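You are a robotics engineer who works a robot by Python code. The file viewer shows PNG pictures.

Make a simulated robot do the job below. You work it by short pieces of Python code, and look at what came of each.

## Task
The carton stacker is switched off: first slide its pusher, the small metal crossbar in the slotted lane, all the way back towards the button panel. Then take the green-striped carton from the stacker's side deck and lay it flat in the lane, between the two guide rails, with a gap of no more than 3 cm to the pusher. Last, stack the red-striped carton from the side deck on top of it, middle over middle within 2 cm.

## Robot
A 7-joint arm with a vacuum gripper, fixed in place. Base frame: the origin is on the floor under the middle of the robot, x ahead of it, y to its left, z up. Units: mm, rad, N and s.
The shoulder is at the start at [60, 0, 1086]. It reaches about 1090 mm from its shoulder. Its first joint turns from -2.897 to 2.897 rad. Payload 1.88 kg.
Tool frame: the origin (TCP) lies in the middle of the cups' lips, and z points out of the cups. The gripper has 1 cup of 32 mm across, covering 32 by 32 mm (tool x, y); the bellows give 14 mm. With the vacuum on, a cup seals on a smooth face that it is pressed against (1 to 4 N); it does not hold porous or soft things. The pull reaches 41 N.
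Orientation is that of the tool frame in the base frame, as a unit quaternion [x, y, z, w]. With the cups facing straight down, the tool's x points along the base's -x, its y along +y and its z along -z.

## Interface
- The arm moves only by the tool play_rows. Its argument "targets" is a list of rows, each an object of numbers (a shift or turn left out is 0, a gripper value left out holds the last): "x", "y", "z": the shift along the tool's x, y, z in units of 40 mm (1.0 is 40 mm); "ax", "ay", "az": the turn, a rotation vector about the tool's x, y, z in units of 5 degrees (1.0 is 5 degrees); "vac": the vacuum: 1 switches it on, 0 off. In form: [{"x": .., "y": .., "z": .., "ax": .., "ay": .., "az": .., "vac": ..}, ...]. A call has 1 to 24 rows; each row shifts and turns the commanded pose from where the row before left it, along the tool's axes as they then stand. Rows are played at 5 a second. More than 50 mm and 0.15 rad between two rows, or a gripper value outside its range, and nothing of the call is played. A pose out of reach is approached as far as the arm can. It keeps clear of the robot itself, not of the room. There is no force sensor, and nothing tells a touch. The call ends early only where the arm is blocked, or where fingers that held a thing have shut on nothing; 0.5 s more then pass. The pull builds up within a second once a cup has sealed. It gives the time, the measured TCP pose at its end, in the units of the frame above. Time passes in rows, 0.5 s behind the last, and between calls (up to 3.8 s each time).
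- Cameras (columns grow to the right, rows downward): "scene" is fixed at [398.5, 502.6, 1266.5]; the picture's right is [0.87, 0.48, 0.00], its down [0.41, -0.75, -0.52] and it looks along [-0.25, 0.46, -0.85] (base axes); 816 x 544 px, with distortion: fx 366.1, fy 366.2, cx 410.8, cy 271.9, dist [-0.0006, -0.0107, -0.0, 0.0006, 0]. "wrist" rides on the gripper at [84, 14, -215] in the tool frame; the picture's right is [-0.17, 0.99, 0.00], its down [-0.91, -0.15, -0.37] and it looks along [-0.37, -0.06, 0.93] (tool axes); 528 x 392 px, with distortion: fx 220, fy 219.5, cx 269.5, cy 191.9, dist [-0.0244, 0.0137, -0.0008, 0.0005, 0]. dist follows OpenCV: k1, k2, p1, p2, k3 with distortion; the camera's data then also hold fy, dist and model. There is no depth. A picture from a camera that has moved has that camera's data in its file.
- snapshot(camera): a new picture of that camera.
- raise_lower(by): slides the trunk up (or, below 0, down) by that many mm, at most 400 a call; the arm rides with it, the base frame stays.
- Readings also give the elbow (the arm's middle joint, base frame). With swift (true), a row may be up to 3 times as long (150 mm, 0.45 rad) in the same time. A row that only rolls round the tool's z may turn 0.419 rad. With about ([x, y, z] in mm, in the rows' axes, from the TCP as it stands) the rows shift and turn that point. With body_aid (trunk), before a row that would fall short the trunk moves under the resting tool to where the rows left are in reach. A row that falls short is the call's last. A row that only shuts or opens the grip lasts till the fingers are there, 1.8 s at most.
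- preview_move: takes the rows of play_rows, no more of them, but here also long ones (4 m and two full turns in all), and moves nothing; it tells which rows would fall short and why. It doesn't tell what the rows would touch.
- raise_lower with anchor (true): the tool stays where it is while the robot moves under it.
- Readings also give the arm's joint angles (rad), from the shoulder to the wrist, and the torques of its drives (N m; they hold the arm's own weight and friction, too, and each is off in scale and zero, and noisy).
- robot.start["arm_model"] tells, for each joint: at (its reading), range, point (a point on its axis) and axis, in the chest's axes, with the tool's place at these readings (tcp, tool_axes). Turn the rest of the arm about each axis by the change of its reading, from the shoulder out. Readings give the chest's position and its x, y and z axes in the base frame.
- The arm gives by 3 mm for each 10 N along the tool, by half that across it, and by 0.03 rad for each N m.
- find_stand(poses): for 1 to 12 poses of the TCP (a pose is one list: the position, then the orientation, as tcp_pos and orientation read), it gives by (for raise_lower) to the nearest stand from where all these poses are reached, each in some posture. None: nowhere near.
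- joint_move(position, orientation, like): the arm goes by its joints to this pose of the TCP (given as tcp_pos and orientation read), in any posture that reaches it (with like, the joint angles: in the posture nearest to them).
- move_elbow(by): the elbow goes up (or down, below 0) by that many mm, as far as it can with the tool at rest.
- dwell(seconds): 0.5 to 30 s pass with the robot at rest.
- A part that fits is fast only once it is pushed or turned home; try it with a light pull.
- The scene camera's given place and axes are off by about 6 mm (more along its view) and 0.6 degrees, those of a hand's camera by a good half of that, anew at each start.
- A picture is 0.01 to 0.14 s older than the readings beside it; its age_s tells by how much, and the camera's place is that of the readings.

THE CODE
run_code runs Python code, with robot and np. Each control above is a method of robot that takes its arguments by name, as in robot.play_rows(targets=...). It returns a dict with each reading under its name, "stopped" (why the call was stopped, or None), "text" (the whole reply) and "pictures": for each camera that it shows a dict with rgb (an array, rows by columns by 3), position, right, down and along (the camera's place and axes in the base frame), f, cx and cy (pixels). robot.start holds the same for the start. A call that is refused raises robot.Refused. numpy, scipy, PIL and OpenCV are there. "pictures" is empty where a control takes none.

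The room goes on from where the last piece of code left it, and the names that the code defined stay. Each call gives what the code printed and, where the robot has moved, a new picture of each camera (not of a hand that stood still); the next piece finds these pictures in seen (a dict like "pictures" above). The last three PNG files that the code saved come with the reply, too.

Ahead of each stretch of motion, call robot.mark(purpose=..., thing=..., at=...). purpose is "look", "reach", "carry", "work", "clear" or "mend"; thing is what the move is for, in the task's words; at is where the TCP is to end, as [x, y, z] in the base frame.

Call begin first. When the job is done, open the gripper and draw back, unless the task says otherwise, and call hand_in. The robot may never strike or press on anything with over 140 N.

Request:
begin()

```text
The code runs in /workdir/runs/start0.
clock: 0.0
tcp_pos: [157.4, 452.4, 941.1]
orientation: [0.0, 1.0, -0.001, 0.0]
joint angles: [-1.358, 0.037, 0.426, 1.749, -0.295, 1.089, 1.063]
joint torques: [-1.31, -15.84, -13.42, -8.87, 0.04, 0.13, 0.06]
elbow: [89.4, 128.6, 1443.8]
trunk travel left (down, up): [-529.0, 61.0]
chest position: [0.4, 1.8, 1085.6]
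chest axes: [[1.0, 0.0004, 0.0003], [-0.0004, 1.0, -0.0011], [-0.0003, 0.0011, 1.0]]
at 0 s; pictures: scene, wrist
```

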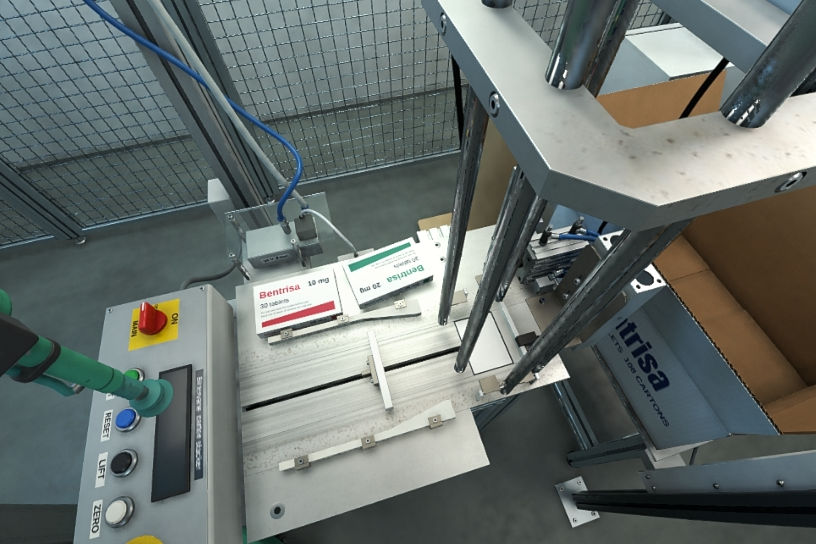

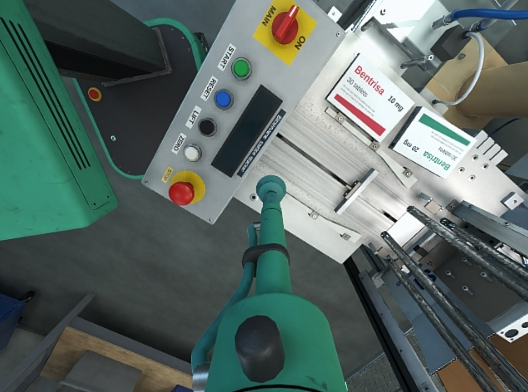

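```python
import cv2, json
from PIL import Image
S=robot.start
for k,v in S.items():
    if k!='pictures': print(k,v)
for c,p in S['pictures'].items():
    print(c,{k:v for k,v in p.items() if k!='rgb'})
def crop(img,x0,y0,x1,y1,s,name,grid=None):
    a=cv2.resize(img[y0:y1,x0:x1],None,fx=s,fy=s,interpolation=cv2.INTER_CUBIC)
    a=np.ascontiguousarray(a)
    if grid:
        for x in range((x0//grid+1)*grid,x1,grid):
            X=int((x-x0+.5)*s); cv2.line(a,(X,0),(X,8),(255,255,0),1); cv2.putText(a,str(x),(X-12,20),0,.35,(255,0,255),1)
        for y in range((y0//grid+1)*grid,y1,grid):
            Y=int((y-y0+.5)*s); cv2.line(a,(0,Y),(8,Y),(255,255,0),1); cv2.putText(a,str(y),(10,Y+4),0,.35,(255,0,255),1)
    Image.fromarray(a).save(name)
sc=S['pictures']['scene']; wr=S['pictures']['wrist']
crop(sc['rgb'],220,210,560,544,4,'a.png',20)
crop(wr['rgb'],230,20,528,290,4,'b.png',20)
```

```text
stopped None
text clock: 0.0
tcp_pos: [157.4, 452.4, 941.1]
orientation: [0.0, 1.0, -0.001, 0.0]
joint angles: [-1.358, 0.037, 0.426, 1.749, -0.295, 1.089, 1.063]
joint torques: [-1.31, -15.84, -13.42, -8.87, 0.04, 0.13, 0.06]
elbow: [89.4, 128.6, 1443.8]
trunk travel left (down, up): [-529.0, 61.0]
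chest position: [0.4, 1.8, 1085.6]
chest axes: [[1.0, 0.0004, 0.0003], [-0.0004, 1.0, -0.0011], [-0.0003, 0.0011, 1.0]]
clock 0.0
tcp_pos [157.4, 452.4, 941.1]
orientation [0.0, 1.0, -0.001, 0.0]
joint angles [-1.358, 0.037, 0.426, 1.749, -0.295, 1.089, 1.063]
joint torques [-1.31, -15.84, -13.42, -8.87, 0.04, 0.13, 0.06]
elbow [89.4, 128.6, 1443.8]
trunk travel left (down, up) [-529.0, 61.0]
chest position [0.4, 1.8, 1085.6]
chest axes [[1.0, 0.0004, 0.0003], [-0.0004, 1.0, -0.0011], [-0.0003, 0.0011, 1.0]]
arm_model {'at': [-1.35822, 0.03683, 0.42516, 1.74882, -0.29409, 1.08961, 1.0636], 'range': [[-2.86234, 2.86234], [-1.46608, 2.05949], [-0.45379, 1.65806], [0.03491, 2.56563], [-2.86234, 2.86234], [-2.86234, 2.86234], [-3.00197, 3.00197]], 'point': [[60.2, -1.0, -172.5], [60.3, -1.2, 0.6], [61.9, 5.7, 198.7], [88.0, 126.5, 358.7], [113.7, 245.6, 317.4], [157.7, 449.7, 162.3], [157.6, 449.7, 92.3]], 'axis': [[-0.0003, 0.0011, -1.0], [-0.9775, 0.2109, 0.0005], [-0.9775, 0.2109, 0.0005], [-0.9775, 0.2109, 0.0005], [0.169, 0.7847, -0.5964], [-0.7572, 0.421, -0.4994], [-0.0004, 0.0012, -1.0]], 'slides': [False, False, False, False, False, False, False], 'tcp': [157.6, 450.0, -143.7], 'tool_axes': [[-1.0, -0.0003, 0.0004], [-0.0003, 1.0, 0.0012], [-0.0004, 0.0012, -1.0]]}
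scene {'position': array([ 398.5,  502.6, 1266.5]), 'right': array([0.8749, 0.4843, 0.    ]), 'down': array([ 0.4129, -0.746 , -0.5224]), 'along': array([-0.253 ,  0.4571, -0.8527]), 'f': 366.1, 'cx': 410.8, 'cy': 271.9, 'fy': 366.2, 'dist': array([-0.0006, -0.0107, -0.    ,  0.0006,  0.    ]), 'model': 'radial', 'age_s': 0.091}
wrist {'position': array([  71.5,  465.9, 1154.7]), 'right': array([ 0.165 ,  0.9863, -0.0014]), 'down': array([ 0.9144, -0.1524,  0.375 ]), 'along': array([ 0.3696, -0.0632, -0.9271]), 'f': 220.0, 'cx': 269.5, 'cy': 191.9, 'fy': 219.5, 'dist': array([-0.0244,  0.0137, -0.0008,  0.0005,  0.    ]), 'model': 'radial', 'age_s': 0.053}
at 0 s; pictures: a.png, b.png
```

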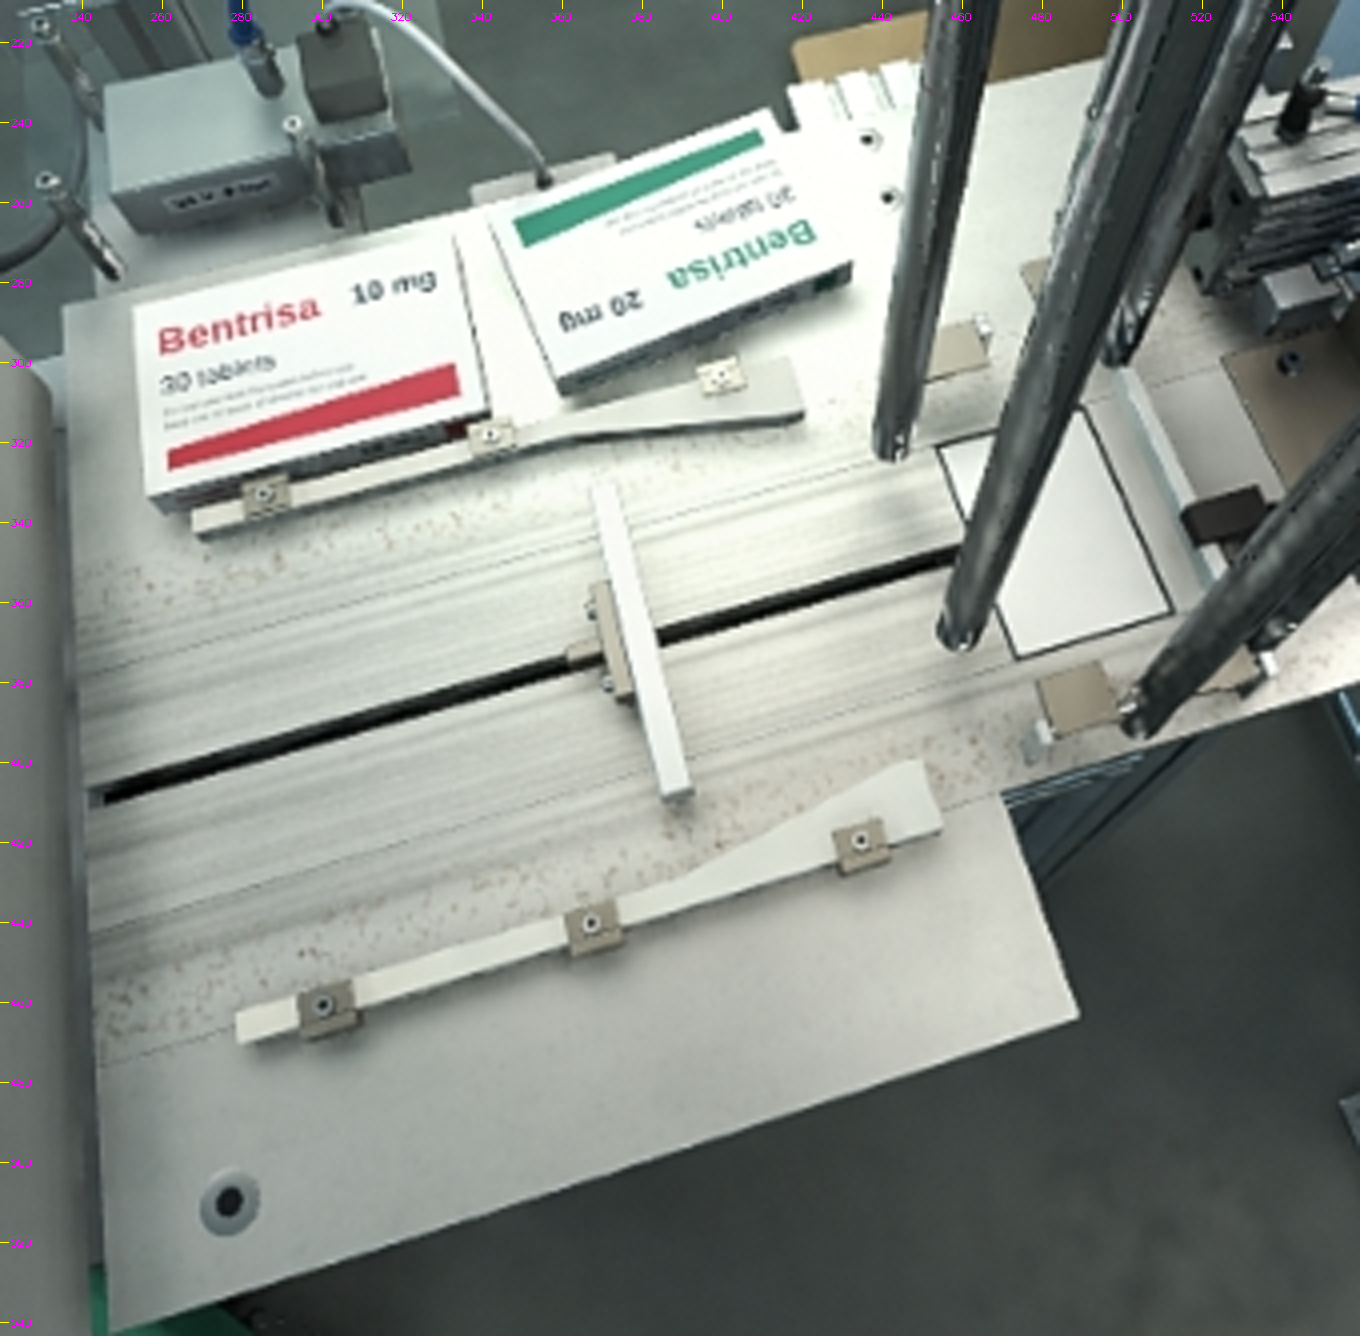

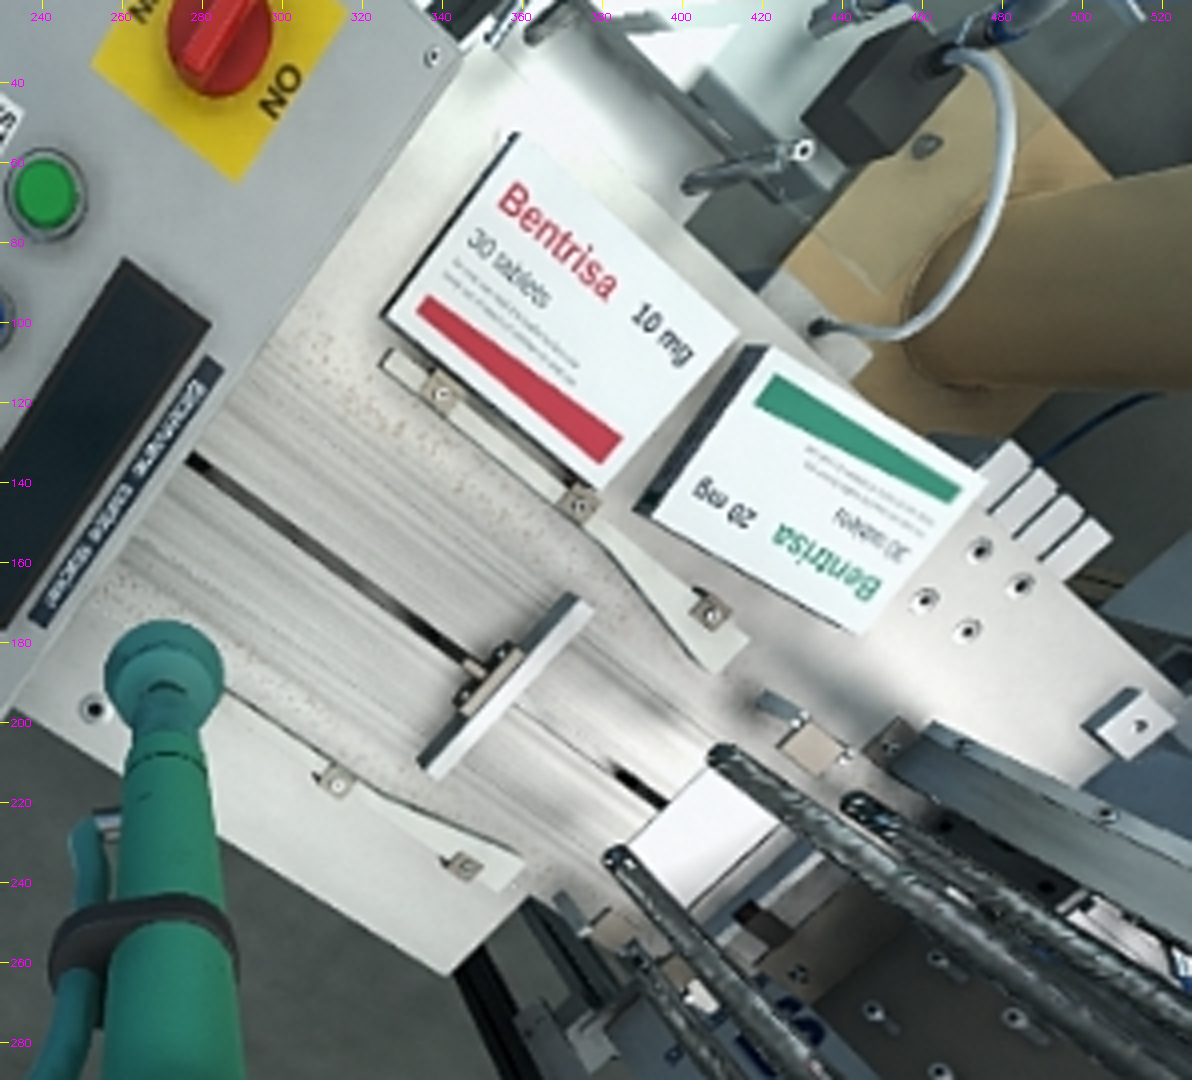

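```python
def K(c): return np.array([[c['f'],0,c['cx']],[0,c['fy'],c['cy']],[0,0,1.]])
def Rm(c): return np.array([c['right'],c['down'],c['along']])
def ray(c,uv):
    n=cv2.undistortPoints(np.array([[uv]],float),K(c),np.array(c['dist'],float))[0,0]
    d=Rm(c).T@np.array([n[0],n[1],1.]); return np.array(c['position'],float),d/np.linalg.norm(d)
def proj(c,P):
    P=np.atleast_2d(np.array(P,float)); q=(P-c['position'])@Rm(c).T
    return cv2.projectPoints(q,np.zeros(3),np.zeros(3),K(c),np.array(c['dist'],float))[0][:,0]
def onz(c,uv,z):
    o,d=ray(c,uv); return o+d*(z-o[2])/d[2]
def tri(*obs):
    A=np.zeros((3,3));b=np.zeros(3);rs=[ray(c,uv) for c,uv in obs]
    for o,d in rs:
        M=np.eye(3)-np.outer(d,d);A+=M;b+=M@o
    P=np.linalg.solve(A,b)
    return P,[np.linalg.norm(np.cross(P-o,d)) for o,d in rs]
A_=lambda x,y:(220+(x+.5)/4-.5,210+(y+.5)/4-.5)
B_=lambda x,y:(230+(x+.5)/4-.5,20+(y+.5)/4-.5)
pts={'hole':((229,1201),(94,709)),
'r2':((591,923),(338,785)),'r3':((861,840),(465,866)),
'l1':((263,494),(442,394)),'l2':((490,435),(581,506)),'l3':((721,374),(712,615)),
'h1':((868,139),(981,549)),'h2':((888,198),(925,599)),
'corner':((1079,1017),(446,977)),
'red_s1':((168,470),(416,313)),'red_s2':((460,393),(602,465)),'red_s3':((454,363),(623,439)),
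'gr_s1':((513,221),(774,373)),'gr_s2':((525,248),(754,405)),'gr_s3':((763,140),(951,504)),
'push_a':((677,790),(436,773)),'push_b':((604,484),(587,607)),
'rod1':((890,448),(718,756)),'rod2':((957,637),(614,857))}
for k,(a,b) in pts.items():
    P,e=tri((sc,A_(*a)),(wr,B_(*b))); print(k,P.round(1),np.round(e,1))
print(proj(sc,S['tcp_pos']),proj(wr,S['tcp_pos']))
crop(sc['rgb'],340,310,440,430,10,'a.png',10)
crop(wr['rgb'],320,150,400,230,12,'b.png',10)
crop(sc['rgb'],0,260,280,544,4,'c.png',20)
```

```text
hole [255.4 401.4 707. ] [3.7 3.7]
r2 [316.  527.5 723.6] [3. 3.]
r3 [384.1 596.3 719.6] [2.9 2.9]
l1 [118.2 595.7 719.9] [3.5 3.5]
l2 [182.5 661.  719.6] [3.2 3.2]
l3 [251.1 729.8 719.6] [3.6 3.6]
h1 [245.2 879.5 700.4] [3.4 3.4]
h2 [268.5 853.8 701.3] [3.2 3.2]
corner [473.8 584.3 708.6] [2.3 2.3]
red_s1 [ 80.6 584.7 723.9] [3.5 3.5]
red_s2 [163. 669. 724.] [3.3 3.3]
red_s3 [152.4 679.4 722.9] [3.4 3.4]
gr_s1 [133.8 750.2 720.6] [3.6 3.6]
gr_s2 [146.8 740.7 722.2] [3.3 3.3]
gr_s3 [210.3 840.  723.9] [3.6 3.6]
push_a [319.  580.6 721.2] [1.5 1.5]
push_b [235.1 664.2 721.8] [3.7 3.7]
rod1 [328.4 730.2 731.3] [2.4 2.4]
rod2 [383.3 675.  732.3] [1.7 1.7]
[[139.66235009 396.34803143]] [[270.60414222 192.38001432]]
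at 0 s; pictures: a.png, b.png, c.png
```

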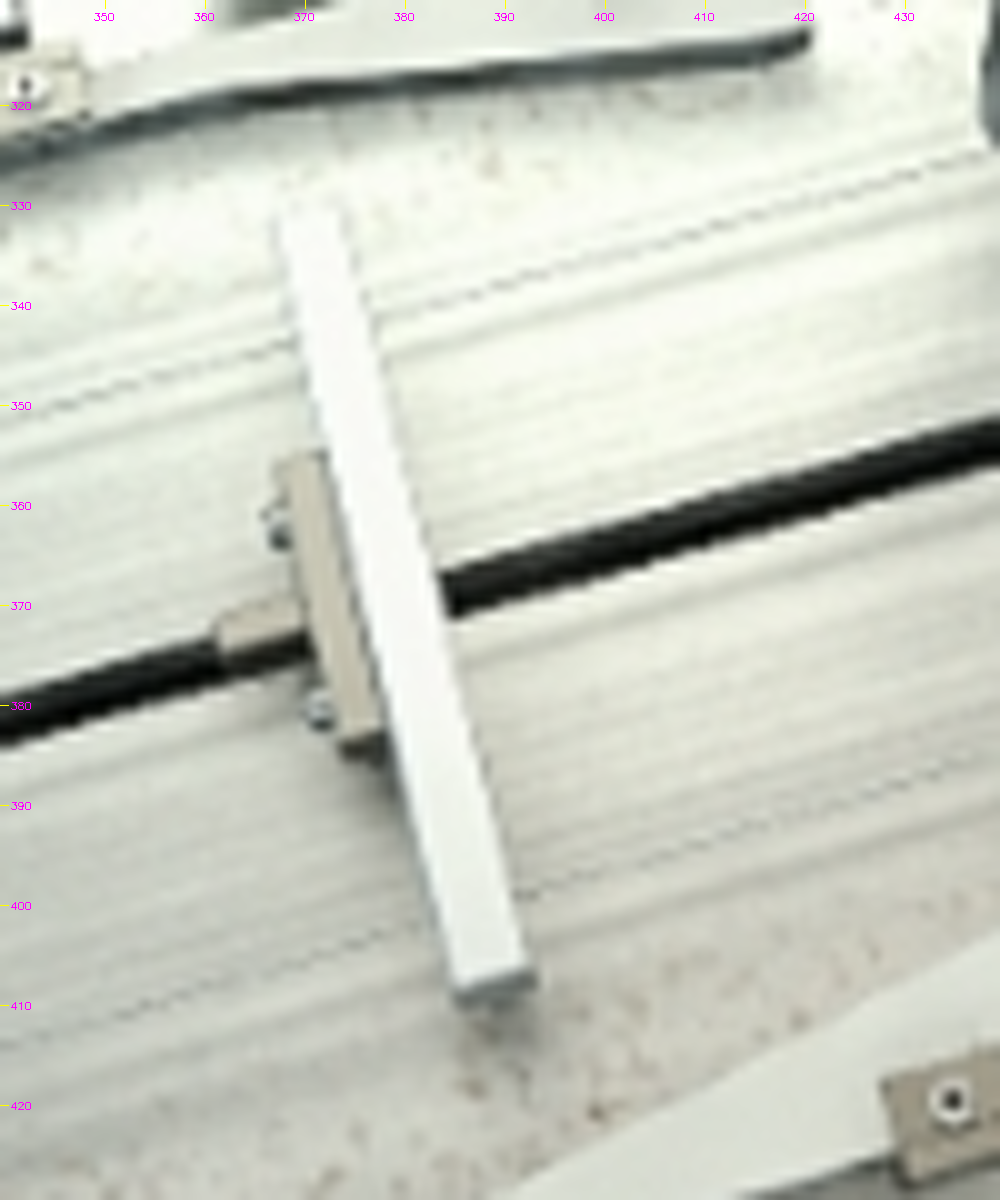

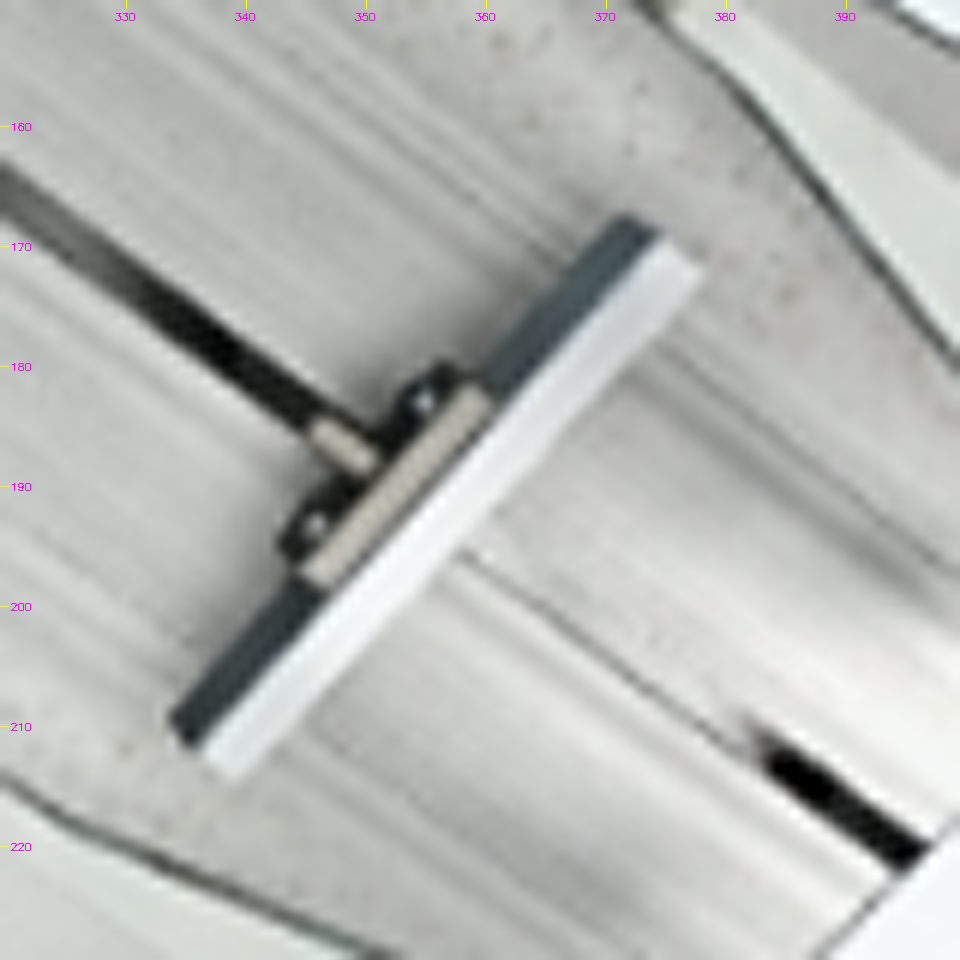

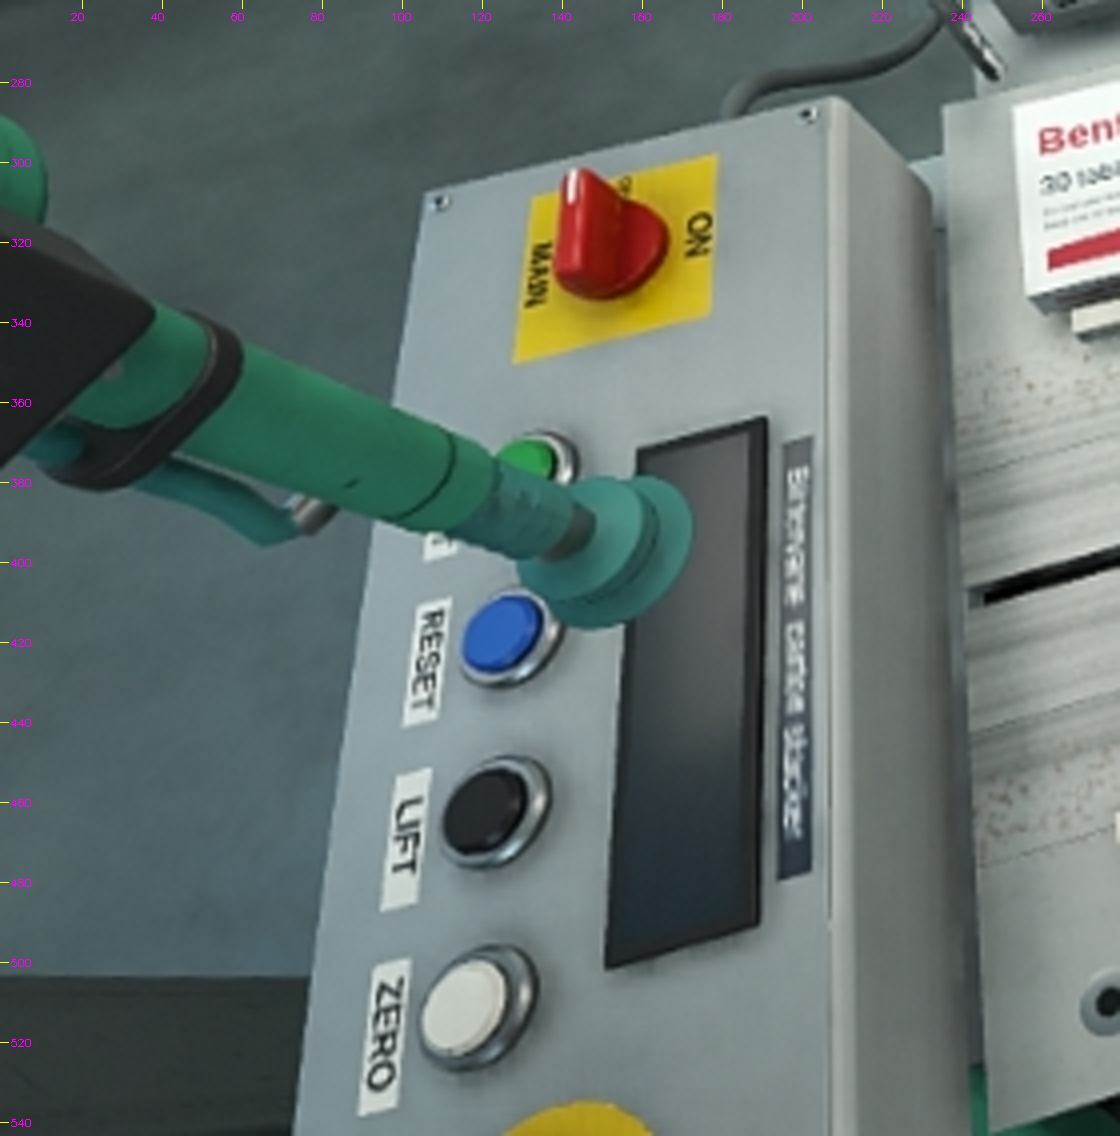

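```python
crop(sc['rgb'],400,0,816,420,3,'a.png',20)
crop(wr['rgb'],130,0,528,392,3,'b.png',20)
crop(sc['rgb'],110,365,190,430,14,'c.png',10)
```

```text
at 0 s; pictures: a.png, b.png, c.png
```

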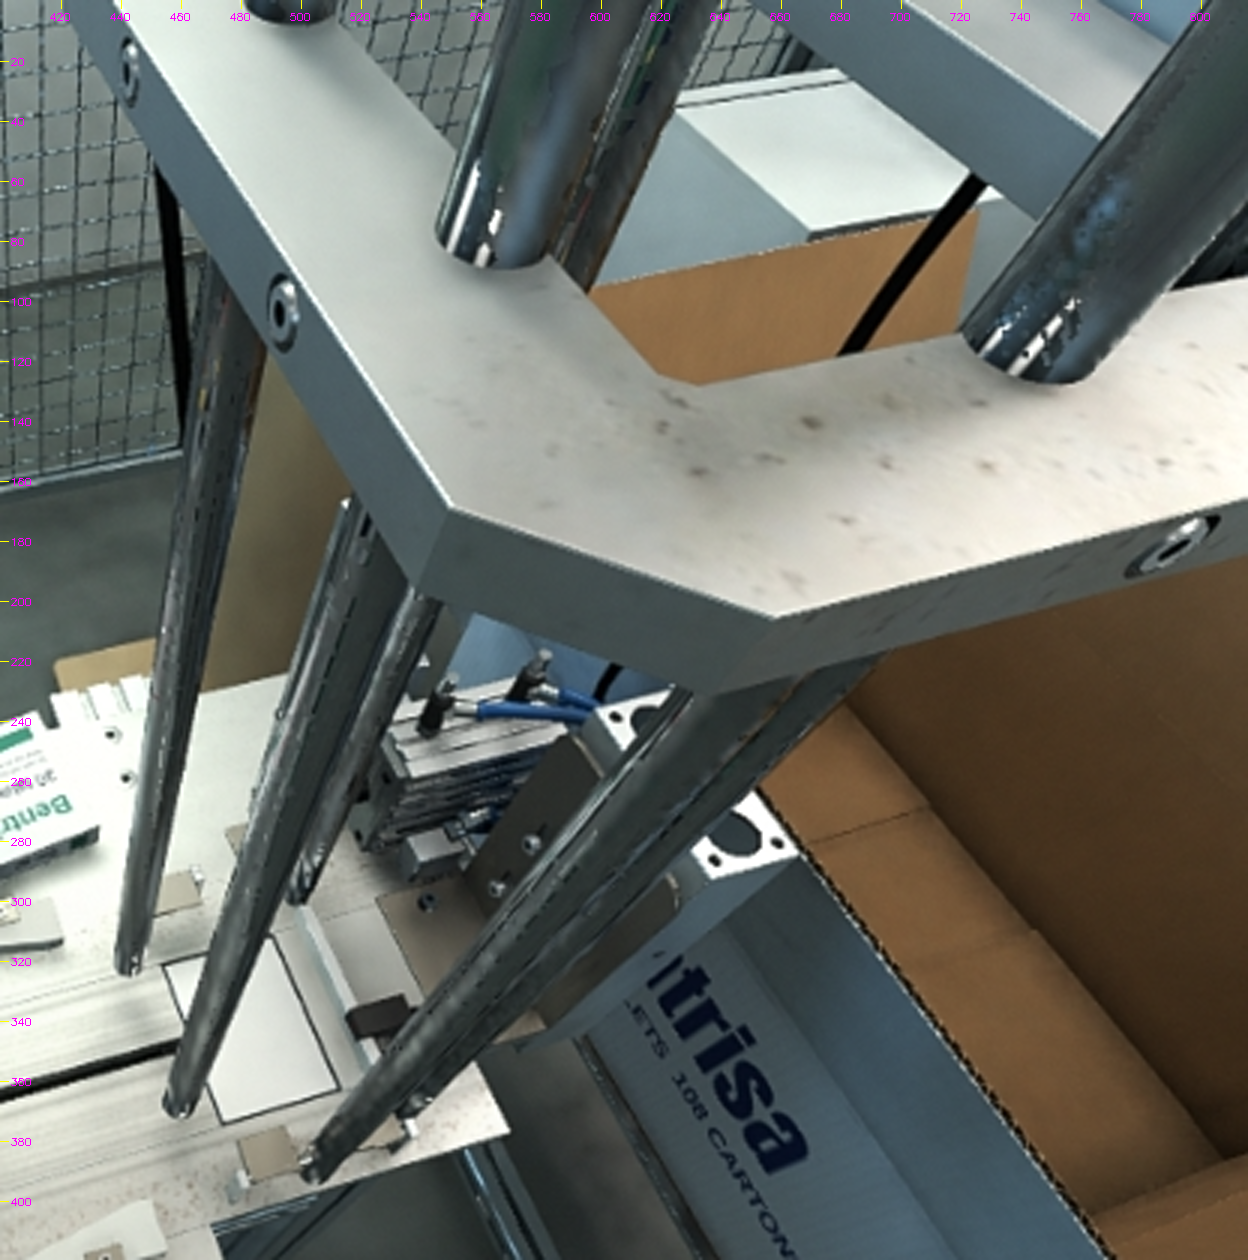

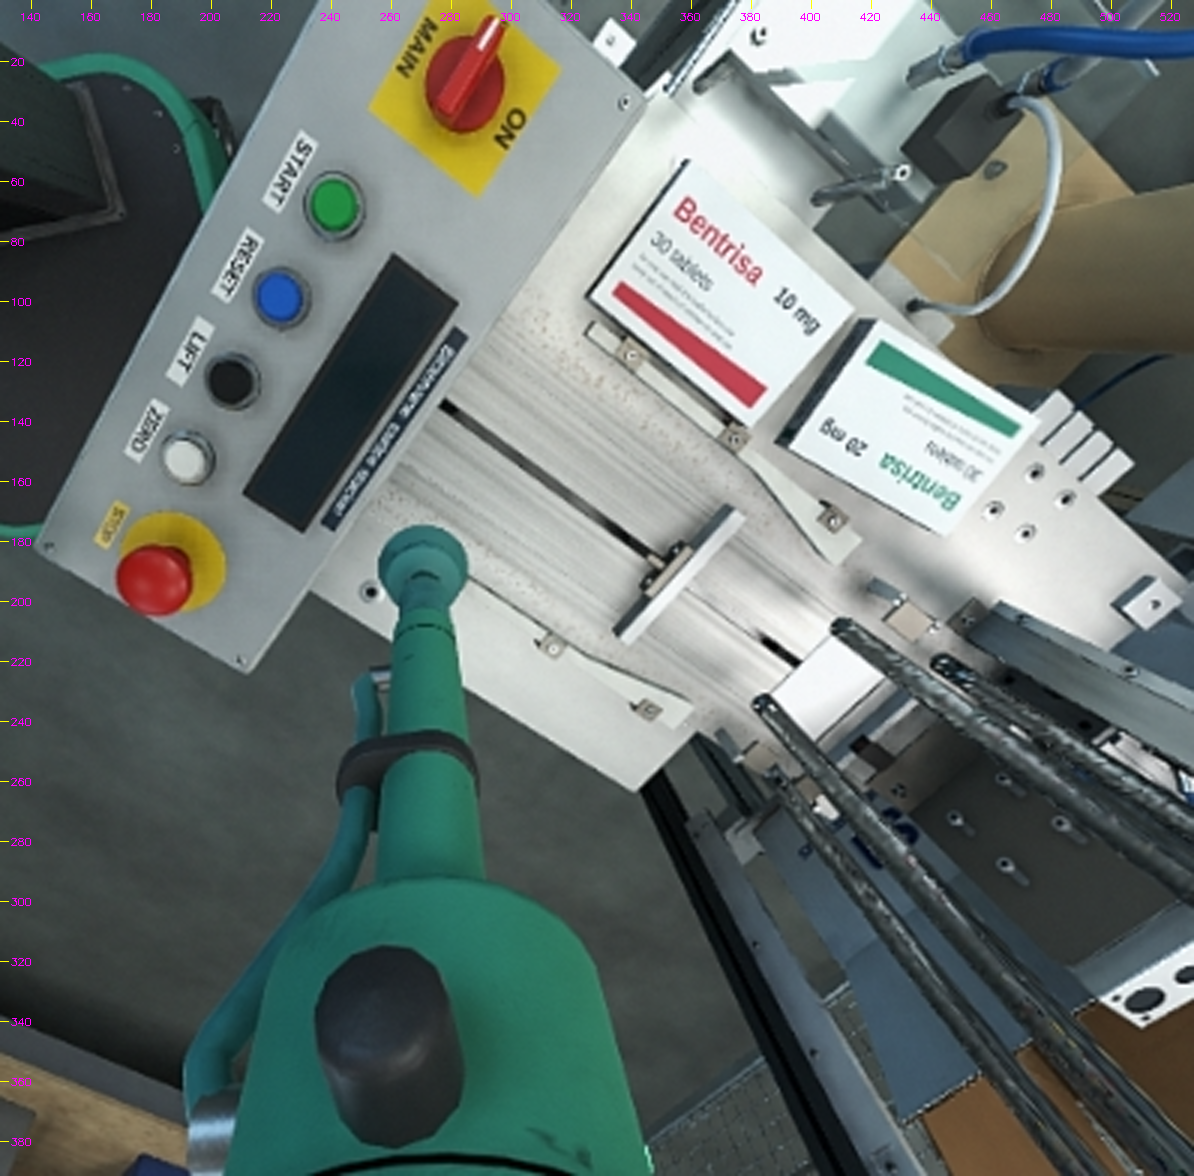

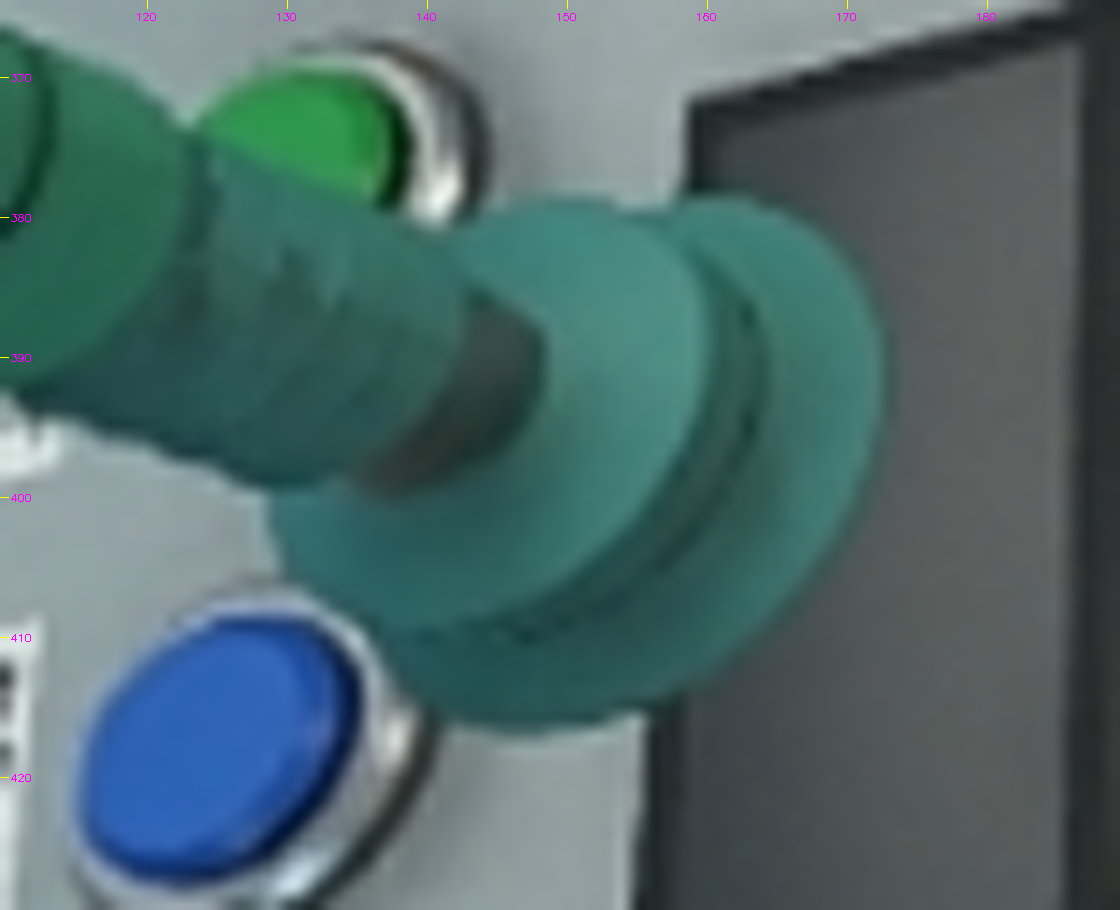

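```python
from scipy.spatial.transform import Rotation as Rot
from scipy.optimize import least_squares
def Z(x0,y0,s): return lambda x,y:(x0+(x+.5)/s-.5,y0+(y+.5)/s-.5)
C4=Z(0,260,4);W3=Z(130,0,3);C14=Z(110,365,14);P10=Z(340,310,10);W12=Z(320,150,12)
# views: name -> (cam dict, kind, tcp, quat)
views={'s':(sc,'s',None,None),'w0':(wr,'w',np.array(S['tcp_pos']),np.array(S['orientation']))}
obs={}
for k,(a,b) in pts.items():
    if k[:3] in('pus','rod'): continue
    obs[k]={'s':A_(*a),'w0':B_(*b)}
obs['screw']={'s':C4(808,115),'w0':W3(624,102)}
obs['y1']={'s':C4(718,154),'w0':W3(562,68)}
obs['y2']={'s':C4(712,316),'w0':W3(479,198)}
obs['y3']={'s':C4(512,364),'w0':W3(367,108)}
obs['d1']={'s':C4(768,416),'w0':W3(458,303)}
obs['d2']={'s':C4(637,450),'w0':W3(394,253)}
obs['d3']={'s':C4(605,970),'w0':W3(242,493)}
obs['d4']={'s':C4(760,924),'w0':W3(304,532)}
obs['p1']={'s':P10(455,988),'w0':W12(199,751)}
obs['p2']={'s':P10(531,965),'w0':W12(234,783)}
obs['p3']={'s':P10(277,216),'w0':W12(668,232)}
obs['p4']={'s':P10(338,199),'w0':W12(704,267)}
obs['tab']={'s':P10(220,635),'w0':W12(316,426)}
cups=[('s',np.array(S['tcp_pos']),np.array(S['orientation']),[C14(*p) for p in [(720,195),(800,218),(860,285),(886,380),(865,490),(810,590),(730,670),(640,717),(530,737),(450,718),(400,675)]]),
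('w0',np.array(S['tcp_pos']),np.array(S['orientation']),[B_(*p) for p in [(104,678),(112,648),(135,626),(164,619),(195,627),(216,650),(224,680),(215,708),(113,708)]])]
def adj(v,x):
    c,kind,t,q=views[v] if isinstance(v,str) else v
    c=dict(c); R=Rm(c); p=x[:6] if kind=='s' else x[6:12]
    U,_,Vt=np.linalg.svd(R);R=U@Vt
    c['position']=np.array(c['position'])+R.T@p[:3]
    R2=Rot.from_rotvec(np.radians(p[3:6])).as_matrix()@R
    c['right'],c['down'],c['along']=R2
    return c
groups=[['hole','h1','h2','corner'],['r2','r3','l1','l2','l3'],['red_s1','red_s2','red_s3','gr_s1','gr_s2','gr_s3'],['p1','p2','p3','p4'],['d1','d4'],['d2','d3']]
def solve(verbose=True):
    names=[k for k in obs if len(obs[k])>1]
    x0=np.r_[np.zeros(12),np.concatenate([tri(*[(views[v][0],uv) for v,uv in obs[k].items()])[0] for k in names])]
    def res(x):
        cams={v:adj(v,x) for v in views}
        r=list(x[:12]/np.array([4,4,7,.4,.4,.4,2.3,2.3,4,.25,.25,.25]))
        P={k:x[12+3*i:15+3*i] for i,k in enumerate(names)}
        for v in views:
            ks=[k for k in names if v in obs[k]]
            if ks: r+=list(((proj(cams[v],[P[k] for k in ks])-np.array([obs[k][v] for k in ks]))/.4).ravel())
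        for v,t,q,uvs in cups:
            n=Rot.from_quat(q).as_matrix()[:,2]
            for uv in uvs:
                o,d=ray(cams[v],uv); Q=o+d*((t-o)@n)/(d@n); r.append((np.linalg.norm(Q-t)-16)/1.0)
        for g in groups:
            z=np.array([P[k][2] for k in g if k in P]); r+=list((z-z.mean())/.6)
        return np.array(r)
    s=least_squares(res,x0,loss='soft_l1',f_scale=1.5)
    cov=np.linalg.inv(s.jac.T@s.jac); sd=np.sqrt(np.diag(cov))
    P={k:s.x[12+3*i:15+3*i] for i,k in enumerate(names)}
    if verbose:
        print('cost',s.cost,len(s.fun),s.x[:12].round(2),sd[:12].round(2))
        for i,k in enumerate(names): print(k,P[k].round(1),sd[12+3*i:15+3*i].round(1),{v:np.round(np.linalg.norm(proj(adj(v,s.x),P[k])[0]-uv),1) for v,uv in obs[k].items()})
    return s.x[:12],P
X,P=solve()
scA=adj('s',X);wA=adj('w0',X)
print(proj(scA,S['tcp_pos']),proj(wA,S['tcp_pos']))
for v,t,q,uvs in cups: print([round(np.linalg.norm(onz(adj(v,X),uv,t[2])-t),1) for uv in uvs])
```

```text
cost 15.210260085739646 167 [-11.54  -2.97   2.57   0.41   0.29   0.04  -0.58   4.44  -2.99  -0.24
  -0.17  -0.18] [2.94 2.23 3.58 0.24 0.31 0.23 0.81 1.08 2.64 0.23 0.18 0.23]
hole [249.3 401.8 729.2] [1.4 1.2 3.4] {'s': np.float64(0.2), 'w0': np.float64(0.4)}
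r2 [307.1 522.6 744.7] [1.9 1.2 3.1] {'s': np.float64(0.2), 'w0': np.float64(0.3)}
r3 [371.8 588.  744.3] [2.6 1.9 3.1] {'s': np.float64(0.2), 'w0': np.float64(0.4)}
l1 [118.2 587.2 744.5] [1.3 1.7 3. ] {'s': np.float64(0.1), 'w0': np.float64(0.1)}
l2 [179.5 649.3 744.5] [1.4 2.4 3. ] {'s': np.float64(0.1), 'w0': np.float64(0.1)}
l3 [244.7 714.8 744.6] [1.8 3.1 3.1] {'s': np.float64(0.3), 'w0': np.float64(0.3)}
h1 [239.  855.  729.1] [2.2 4.8 3.5] {'s': np.float64(0.2), 'w0': np.float64(0.2)}
h2 [261.1 831.2 729.1] [2.3 4.6 3.5] {'s': np.float64(0.2), 'w0': np.float64(0.2)}
corner [458.4 577.  729.4] [3.7 2.  3.5] {'s': np.float64(0.2), 'w0': np.float64(0.5)}
red_s1 [ 82.4 576.7 748.4] [1.4 1.6 3. ] {'s': np.float64(0.0), 'w0': np.float64(0.0)}
red_s2 [160.8 657.  748.5] [1.3 2.4 3. ] {'s': np.float64(0.1), 'w0': np.float64(0.1)}
red_s3 [150.9 666.6 748.3] [1.4 2.5 3. ] {'s': np.float64(0.0), 'w0': np.float64(0.1)}
gr_s1 [133.5 732.7 748.2] [1.6 3.3 3. ] {'s': np.float64(0.3), 'w0': np.float64(0.3)}
gr_s2 [145.6 724.5 748.3] [1.6 3.2 3. ] {'s': np.float64(0.1), 'w0': np.float64(0.1)}
gr_s3 [205.8 819.4 748.6] [2.  4.3 3. ] {'s': np.float64(0.3), 'w0': np.float64(0.3)}
screw [  1.7 571.5 806.9] [2.1 1.7 2.8] {'s': np.float64(0.3), 'w0': np.float64(0.2)}
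y1 [-15.7 545.  805.9] [2.2 1.5 2.9] {'s': np.float64(0.0), 'w0': np.float64(0.0)}
y2 [ 28.6 501.3 805.6] [1.7 1.  2.7] {'s': np.float64(0.3), 'w0': np.float64(0.4)}
y3 [-15.1 456.8 807.1] [2.2 1.  3. ] {'s': np.float64(0.0), 'w0': np.float64(0.0)}
d1 [ 72.5 485.6 807.9] [1.3 0.8 2.1] {'s': np.float64(0.2), 'w0': np.float64(0.2)}
d2 [ 45.3 457.8 809.5] [1.5 0.8 2.2] {'s': np.float64(0.2), 'w0': np.float64(0.3)}
d3 [147.8 355.1 809.4] [0.9 1.3 2.1] {'s': np.float64(0.1), 'w0': np.float64(0.2)}
d4 [175.5 383.3 807.9] [0.8 1.  2.1] {'s': np.float64(0.0), 'w0': np.float64(0.1)}
p1 [306.5 568.2 745. ] [2.  1.6 3.1] {'s': np.float64(0.2), 'w0': np.float64(0.5)}
p2 [314.  575.3 745. ] [2.  1.7 3.1] {'s': np.float64(0.1), 'w0': np.float64(0.2)}
p3 [224.8 650.2 744.9] [1.5 2.4 3. ] {'s': np.float64(0.1), 'w0': np.float64(0.1)}
p4 [231.7 656.7 744.9] [1.6 2.5 3. ] {'s': np.float64(0.2), 'w0': np.float64(0.3)}
tab [250.9 593.5 739.9] [1.6 1.8 3.3] {'s': np.float64(0.0), 'w0': np.float64(0.0)}
[[153.98288329 397.41325627]] [[270.48832641 189.13913934]]
[np.float64(16.3), np.float64(16.1), np.float64(15.6), np.float64(15.7), np.float64(15.9), np.float64(16.3), np.float64(16.5), np.float64(16.3), np.float64(16.2), np.float64(16.0), np.float64(15.7)]
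[np.float64(15.8), np.float64(15.9), np.float64(16.3), np.float64(16.4), np.float64(16.4), np.float64(15.9), np.float64(16.1), np.float64(16.4), np.float64(16.1)]
at 0 s; pictures: none, as the robot has not moved
```

```python
def setframe():
    global O,eu,ev,ZD
    d=(P['l3']-P['l1'])+(P['r3']-P['r2']); d[2]=0; eu=d/np.linalg.norm(d); ev=np.array([-eu[1],eu[0],0])
    O=(P['l2']+P['r2'])/2; O[2]=0; ZD=np.mean([P[k][2] for k in groups[0]])
setframe()
M=lambda p:np.array([(np.array(p)-O)@eu,(np.array(p)-O)@ev,p[2]])
Wd=lambda u,v,z:O+u*eu+v*ev+np.array([0,0,z])
print(O,eu,np.degrees(np.arctan2(eu[1],eu[0])),ZD)
for k in P: print(k,M(P[k]).round(1))
print('slot end',M(onz(scA,A_(104,799),ZD)),M(onz(scA,A_(88,800),ZD)),M(onz(scA,A_(955,555),ZD)))
r1=tri((scA,A_(890,448)),(wA,B_(718,756)))[0]; r2=tri((scA,A_(957,637)),(wA,B_(614,857)))[0]
print('rods',M(r1),M(r2))
for z in range(1000,1200,20): print(z,proj(scA,[[*r1[:2],z],[*r2[:2],z]]).round())
T3=Z(400,0,3)
for z in (1100,1120,1140):
    print(z,[M(onz(scA,T3(*p),z)).round() for p in [(103,0),(452,506),(775,618),(1248,497),(492,240),(290,5)]])
print('shoulder',M([60,0,1086]),'tcp',M(S['tcp_pos']),'cam',M(scA['position']))
def ortho(c,z,u0,u1,v0,v1,s,name,g=20):
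    us=np.arange(u0,u1,1/s);vs=np.arange(v1,v0,-1/s);U,V=np.meshgrid(us,vs)
    Q=O+U.reshape(-1,1)*eu+V.reshape(-1,1)*ev+[0,0,z]
    q=(Q-c['position'])@Rm(c).T; x=q[:,0]/q[:,2];y=q[:,1]/q[:,2];k1,k2,p1,p2,k3=c['dist'];r=x*x+y*y;f=1+k1*r+k2*r*r
    mx=(x*f+2*p1*x*y+p2*(r+2*x*x))*c['f']+c['cx'];my=(y*f+p1*(r+2*y*y)+2*p2*x*y)*c['fy']+c['cy']
    a=cv2.remap(c['rgb'],mx.reshape(U.shape).astype('f4'),my.reshape(U.shape).astype('f4'),cv2.INTER_CUBIC)
    for u in range(int(np.ceil(u0/g))*g,u1,g):
        X_=int((u-u0)*s);cv2.putText(a,str(u),(X_-10,12),0,.35,(255,0,255),1)
        for v in range(int(np.ceil(v0/g))*g,v1,g):
            Y=int((v1-v)*s);cv2.circle(a,(X_,Y),1,(255,0,255),-1);cv2.putText(a,str(v),(0,Y+4),0,.35,(255,0,255),1)
    Image.fromarray(a).save(name)
ortho(scA,748.4,-220,220,-130,260,3,'a.png')
ortho(wA,748.4,-220,220,-130,260,3,'b.png')
```

```text
[243.28935092 585.9155695    0.        ] [0.70406451 0.71013602 0.        ] 45.24598320009347 729.2006376288876
hole [-126.5 -133.9  729.2]
r2 [-1.000e-01 -8.990e+01  7.447e+02]
r3 [ 92.  -89.8 744.3]
l1 [-87.2  89.8 744.5]
l2 [1.000e-01 8.990e+01 7.445e+02]
l3 [ 92.5  89.7 744.6]
h1 [188.1 192.5 729.1]
h2 [186.7 160.  729.1]
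corner [ 145.2 -159.   729.4]
red_s1 [-119.9  107.8  748.4]
red_s2 [ -7.6 108.6 748.5]
red_s3 [ -7.8 122.4 748.3]
gr_s1 [ 27.  181.3 748.2]
gr_s2 [ 29.6 166.9 748.3]
gr_s3 [139.4 191.  748.6]
screw [-180.3  161.3  806.9]
y1 [-211.5  155.1  805.9]
y2 [-211.2   92.9  805.6]
y3 [-273.6   92.6  807.1]
d1 [-191.5   50.6  807.9]
d2 [-230.4   50.4  809.5]
d3 [-231.1  -94.7  809.4]
d4 [-191.6  -94.5  807.9]
p1 [ 31.9 -57.4 745. ]
p2 [ 42.2 -57.7 745. ]
p3 [ 32.7  58.4 744.9]
p4 [ 42.1  58.1 744.9]
tab [ 1.080e+01 -1.000e-01  7.399e+02]
slot end [-156.78801995   -1.653017    729.20063763] [-1.62221598e+02 -4.46513844e-01  7.29200638e+02] [159.52321753  -0.93182205 729.20063763]
rods [144.69572306  37.66928279 755.58606466] [144.63340863 -36.35839188 755.68775022]
1000 [[460. 216.]
 [491. 283.]]
1020 [[463. 202.]
 [496. 270.]]
1040 [[466. 185.]
 [501. 256.]]
1060 [[469. 167.]
 [507. 240.]]
1080 [[472. 147.]
 [514. 222.]]
1100 [[476. 124.]
 [522. 201.]]
1120 [[481.  97.]
 [531. 176.]]
1140 [[486.  67.]
 [542. 147.]]
1160 [[492.  32.]
 [555. 111.]]
1180 [[499. -10.]
 [571.  68.]]
1100 [array([ 174.,  223., 1100.]), array([ 174.,  -17., 1100.]), array([ 221.,  -63., 1100.]), array([ 343.,  -61., 1100.]), array([ 229.,   68., 1100.]), array([ 230.,  203., 1100.])]
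1120 [array([ 157.,  176., 1120.]), array([ 158.,  -34., 1120.]), array([ 199.,  -75., 1120.]), array([ 307.,  -74., 1120.]), array([ 206.,   40., 1120.]), array([ 207.,  159., 1120.])]
1140 [array([ 141.,  130., 1140.]), array([ 142.,  -52., 1140.]), array([ 177.,  -87., 1140.]), array([ 270.,  -86., 1140.]), array([ 183.,   13., 1140.]), array([ 184.,  115., 1140.])]
shoulder [-545.12727666 -282.36198928 1086.        ] tcp [-155.28585874  -33.01045254  941.1       ] cam [  40.12300266 -161.92246112 1265.8587741 ]
at 0 s; pictures: a.png, b.png
```

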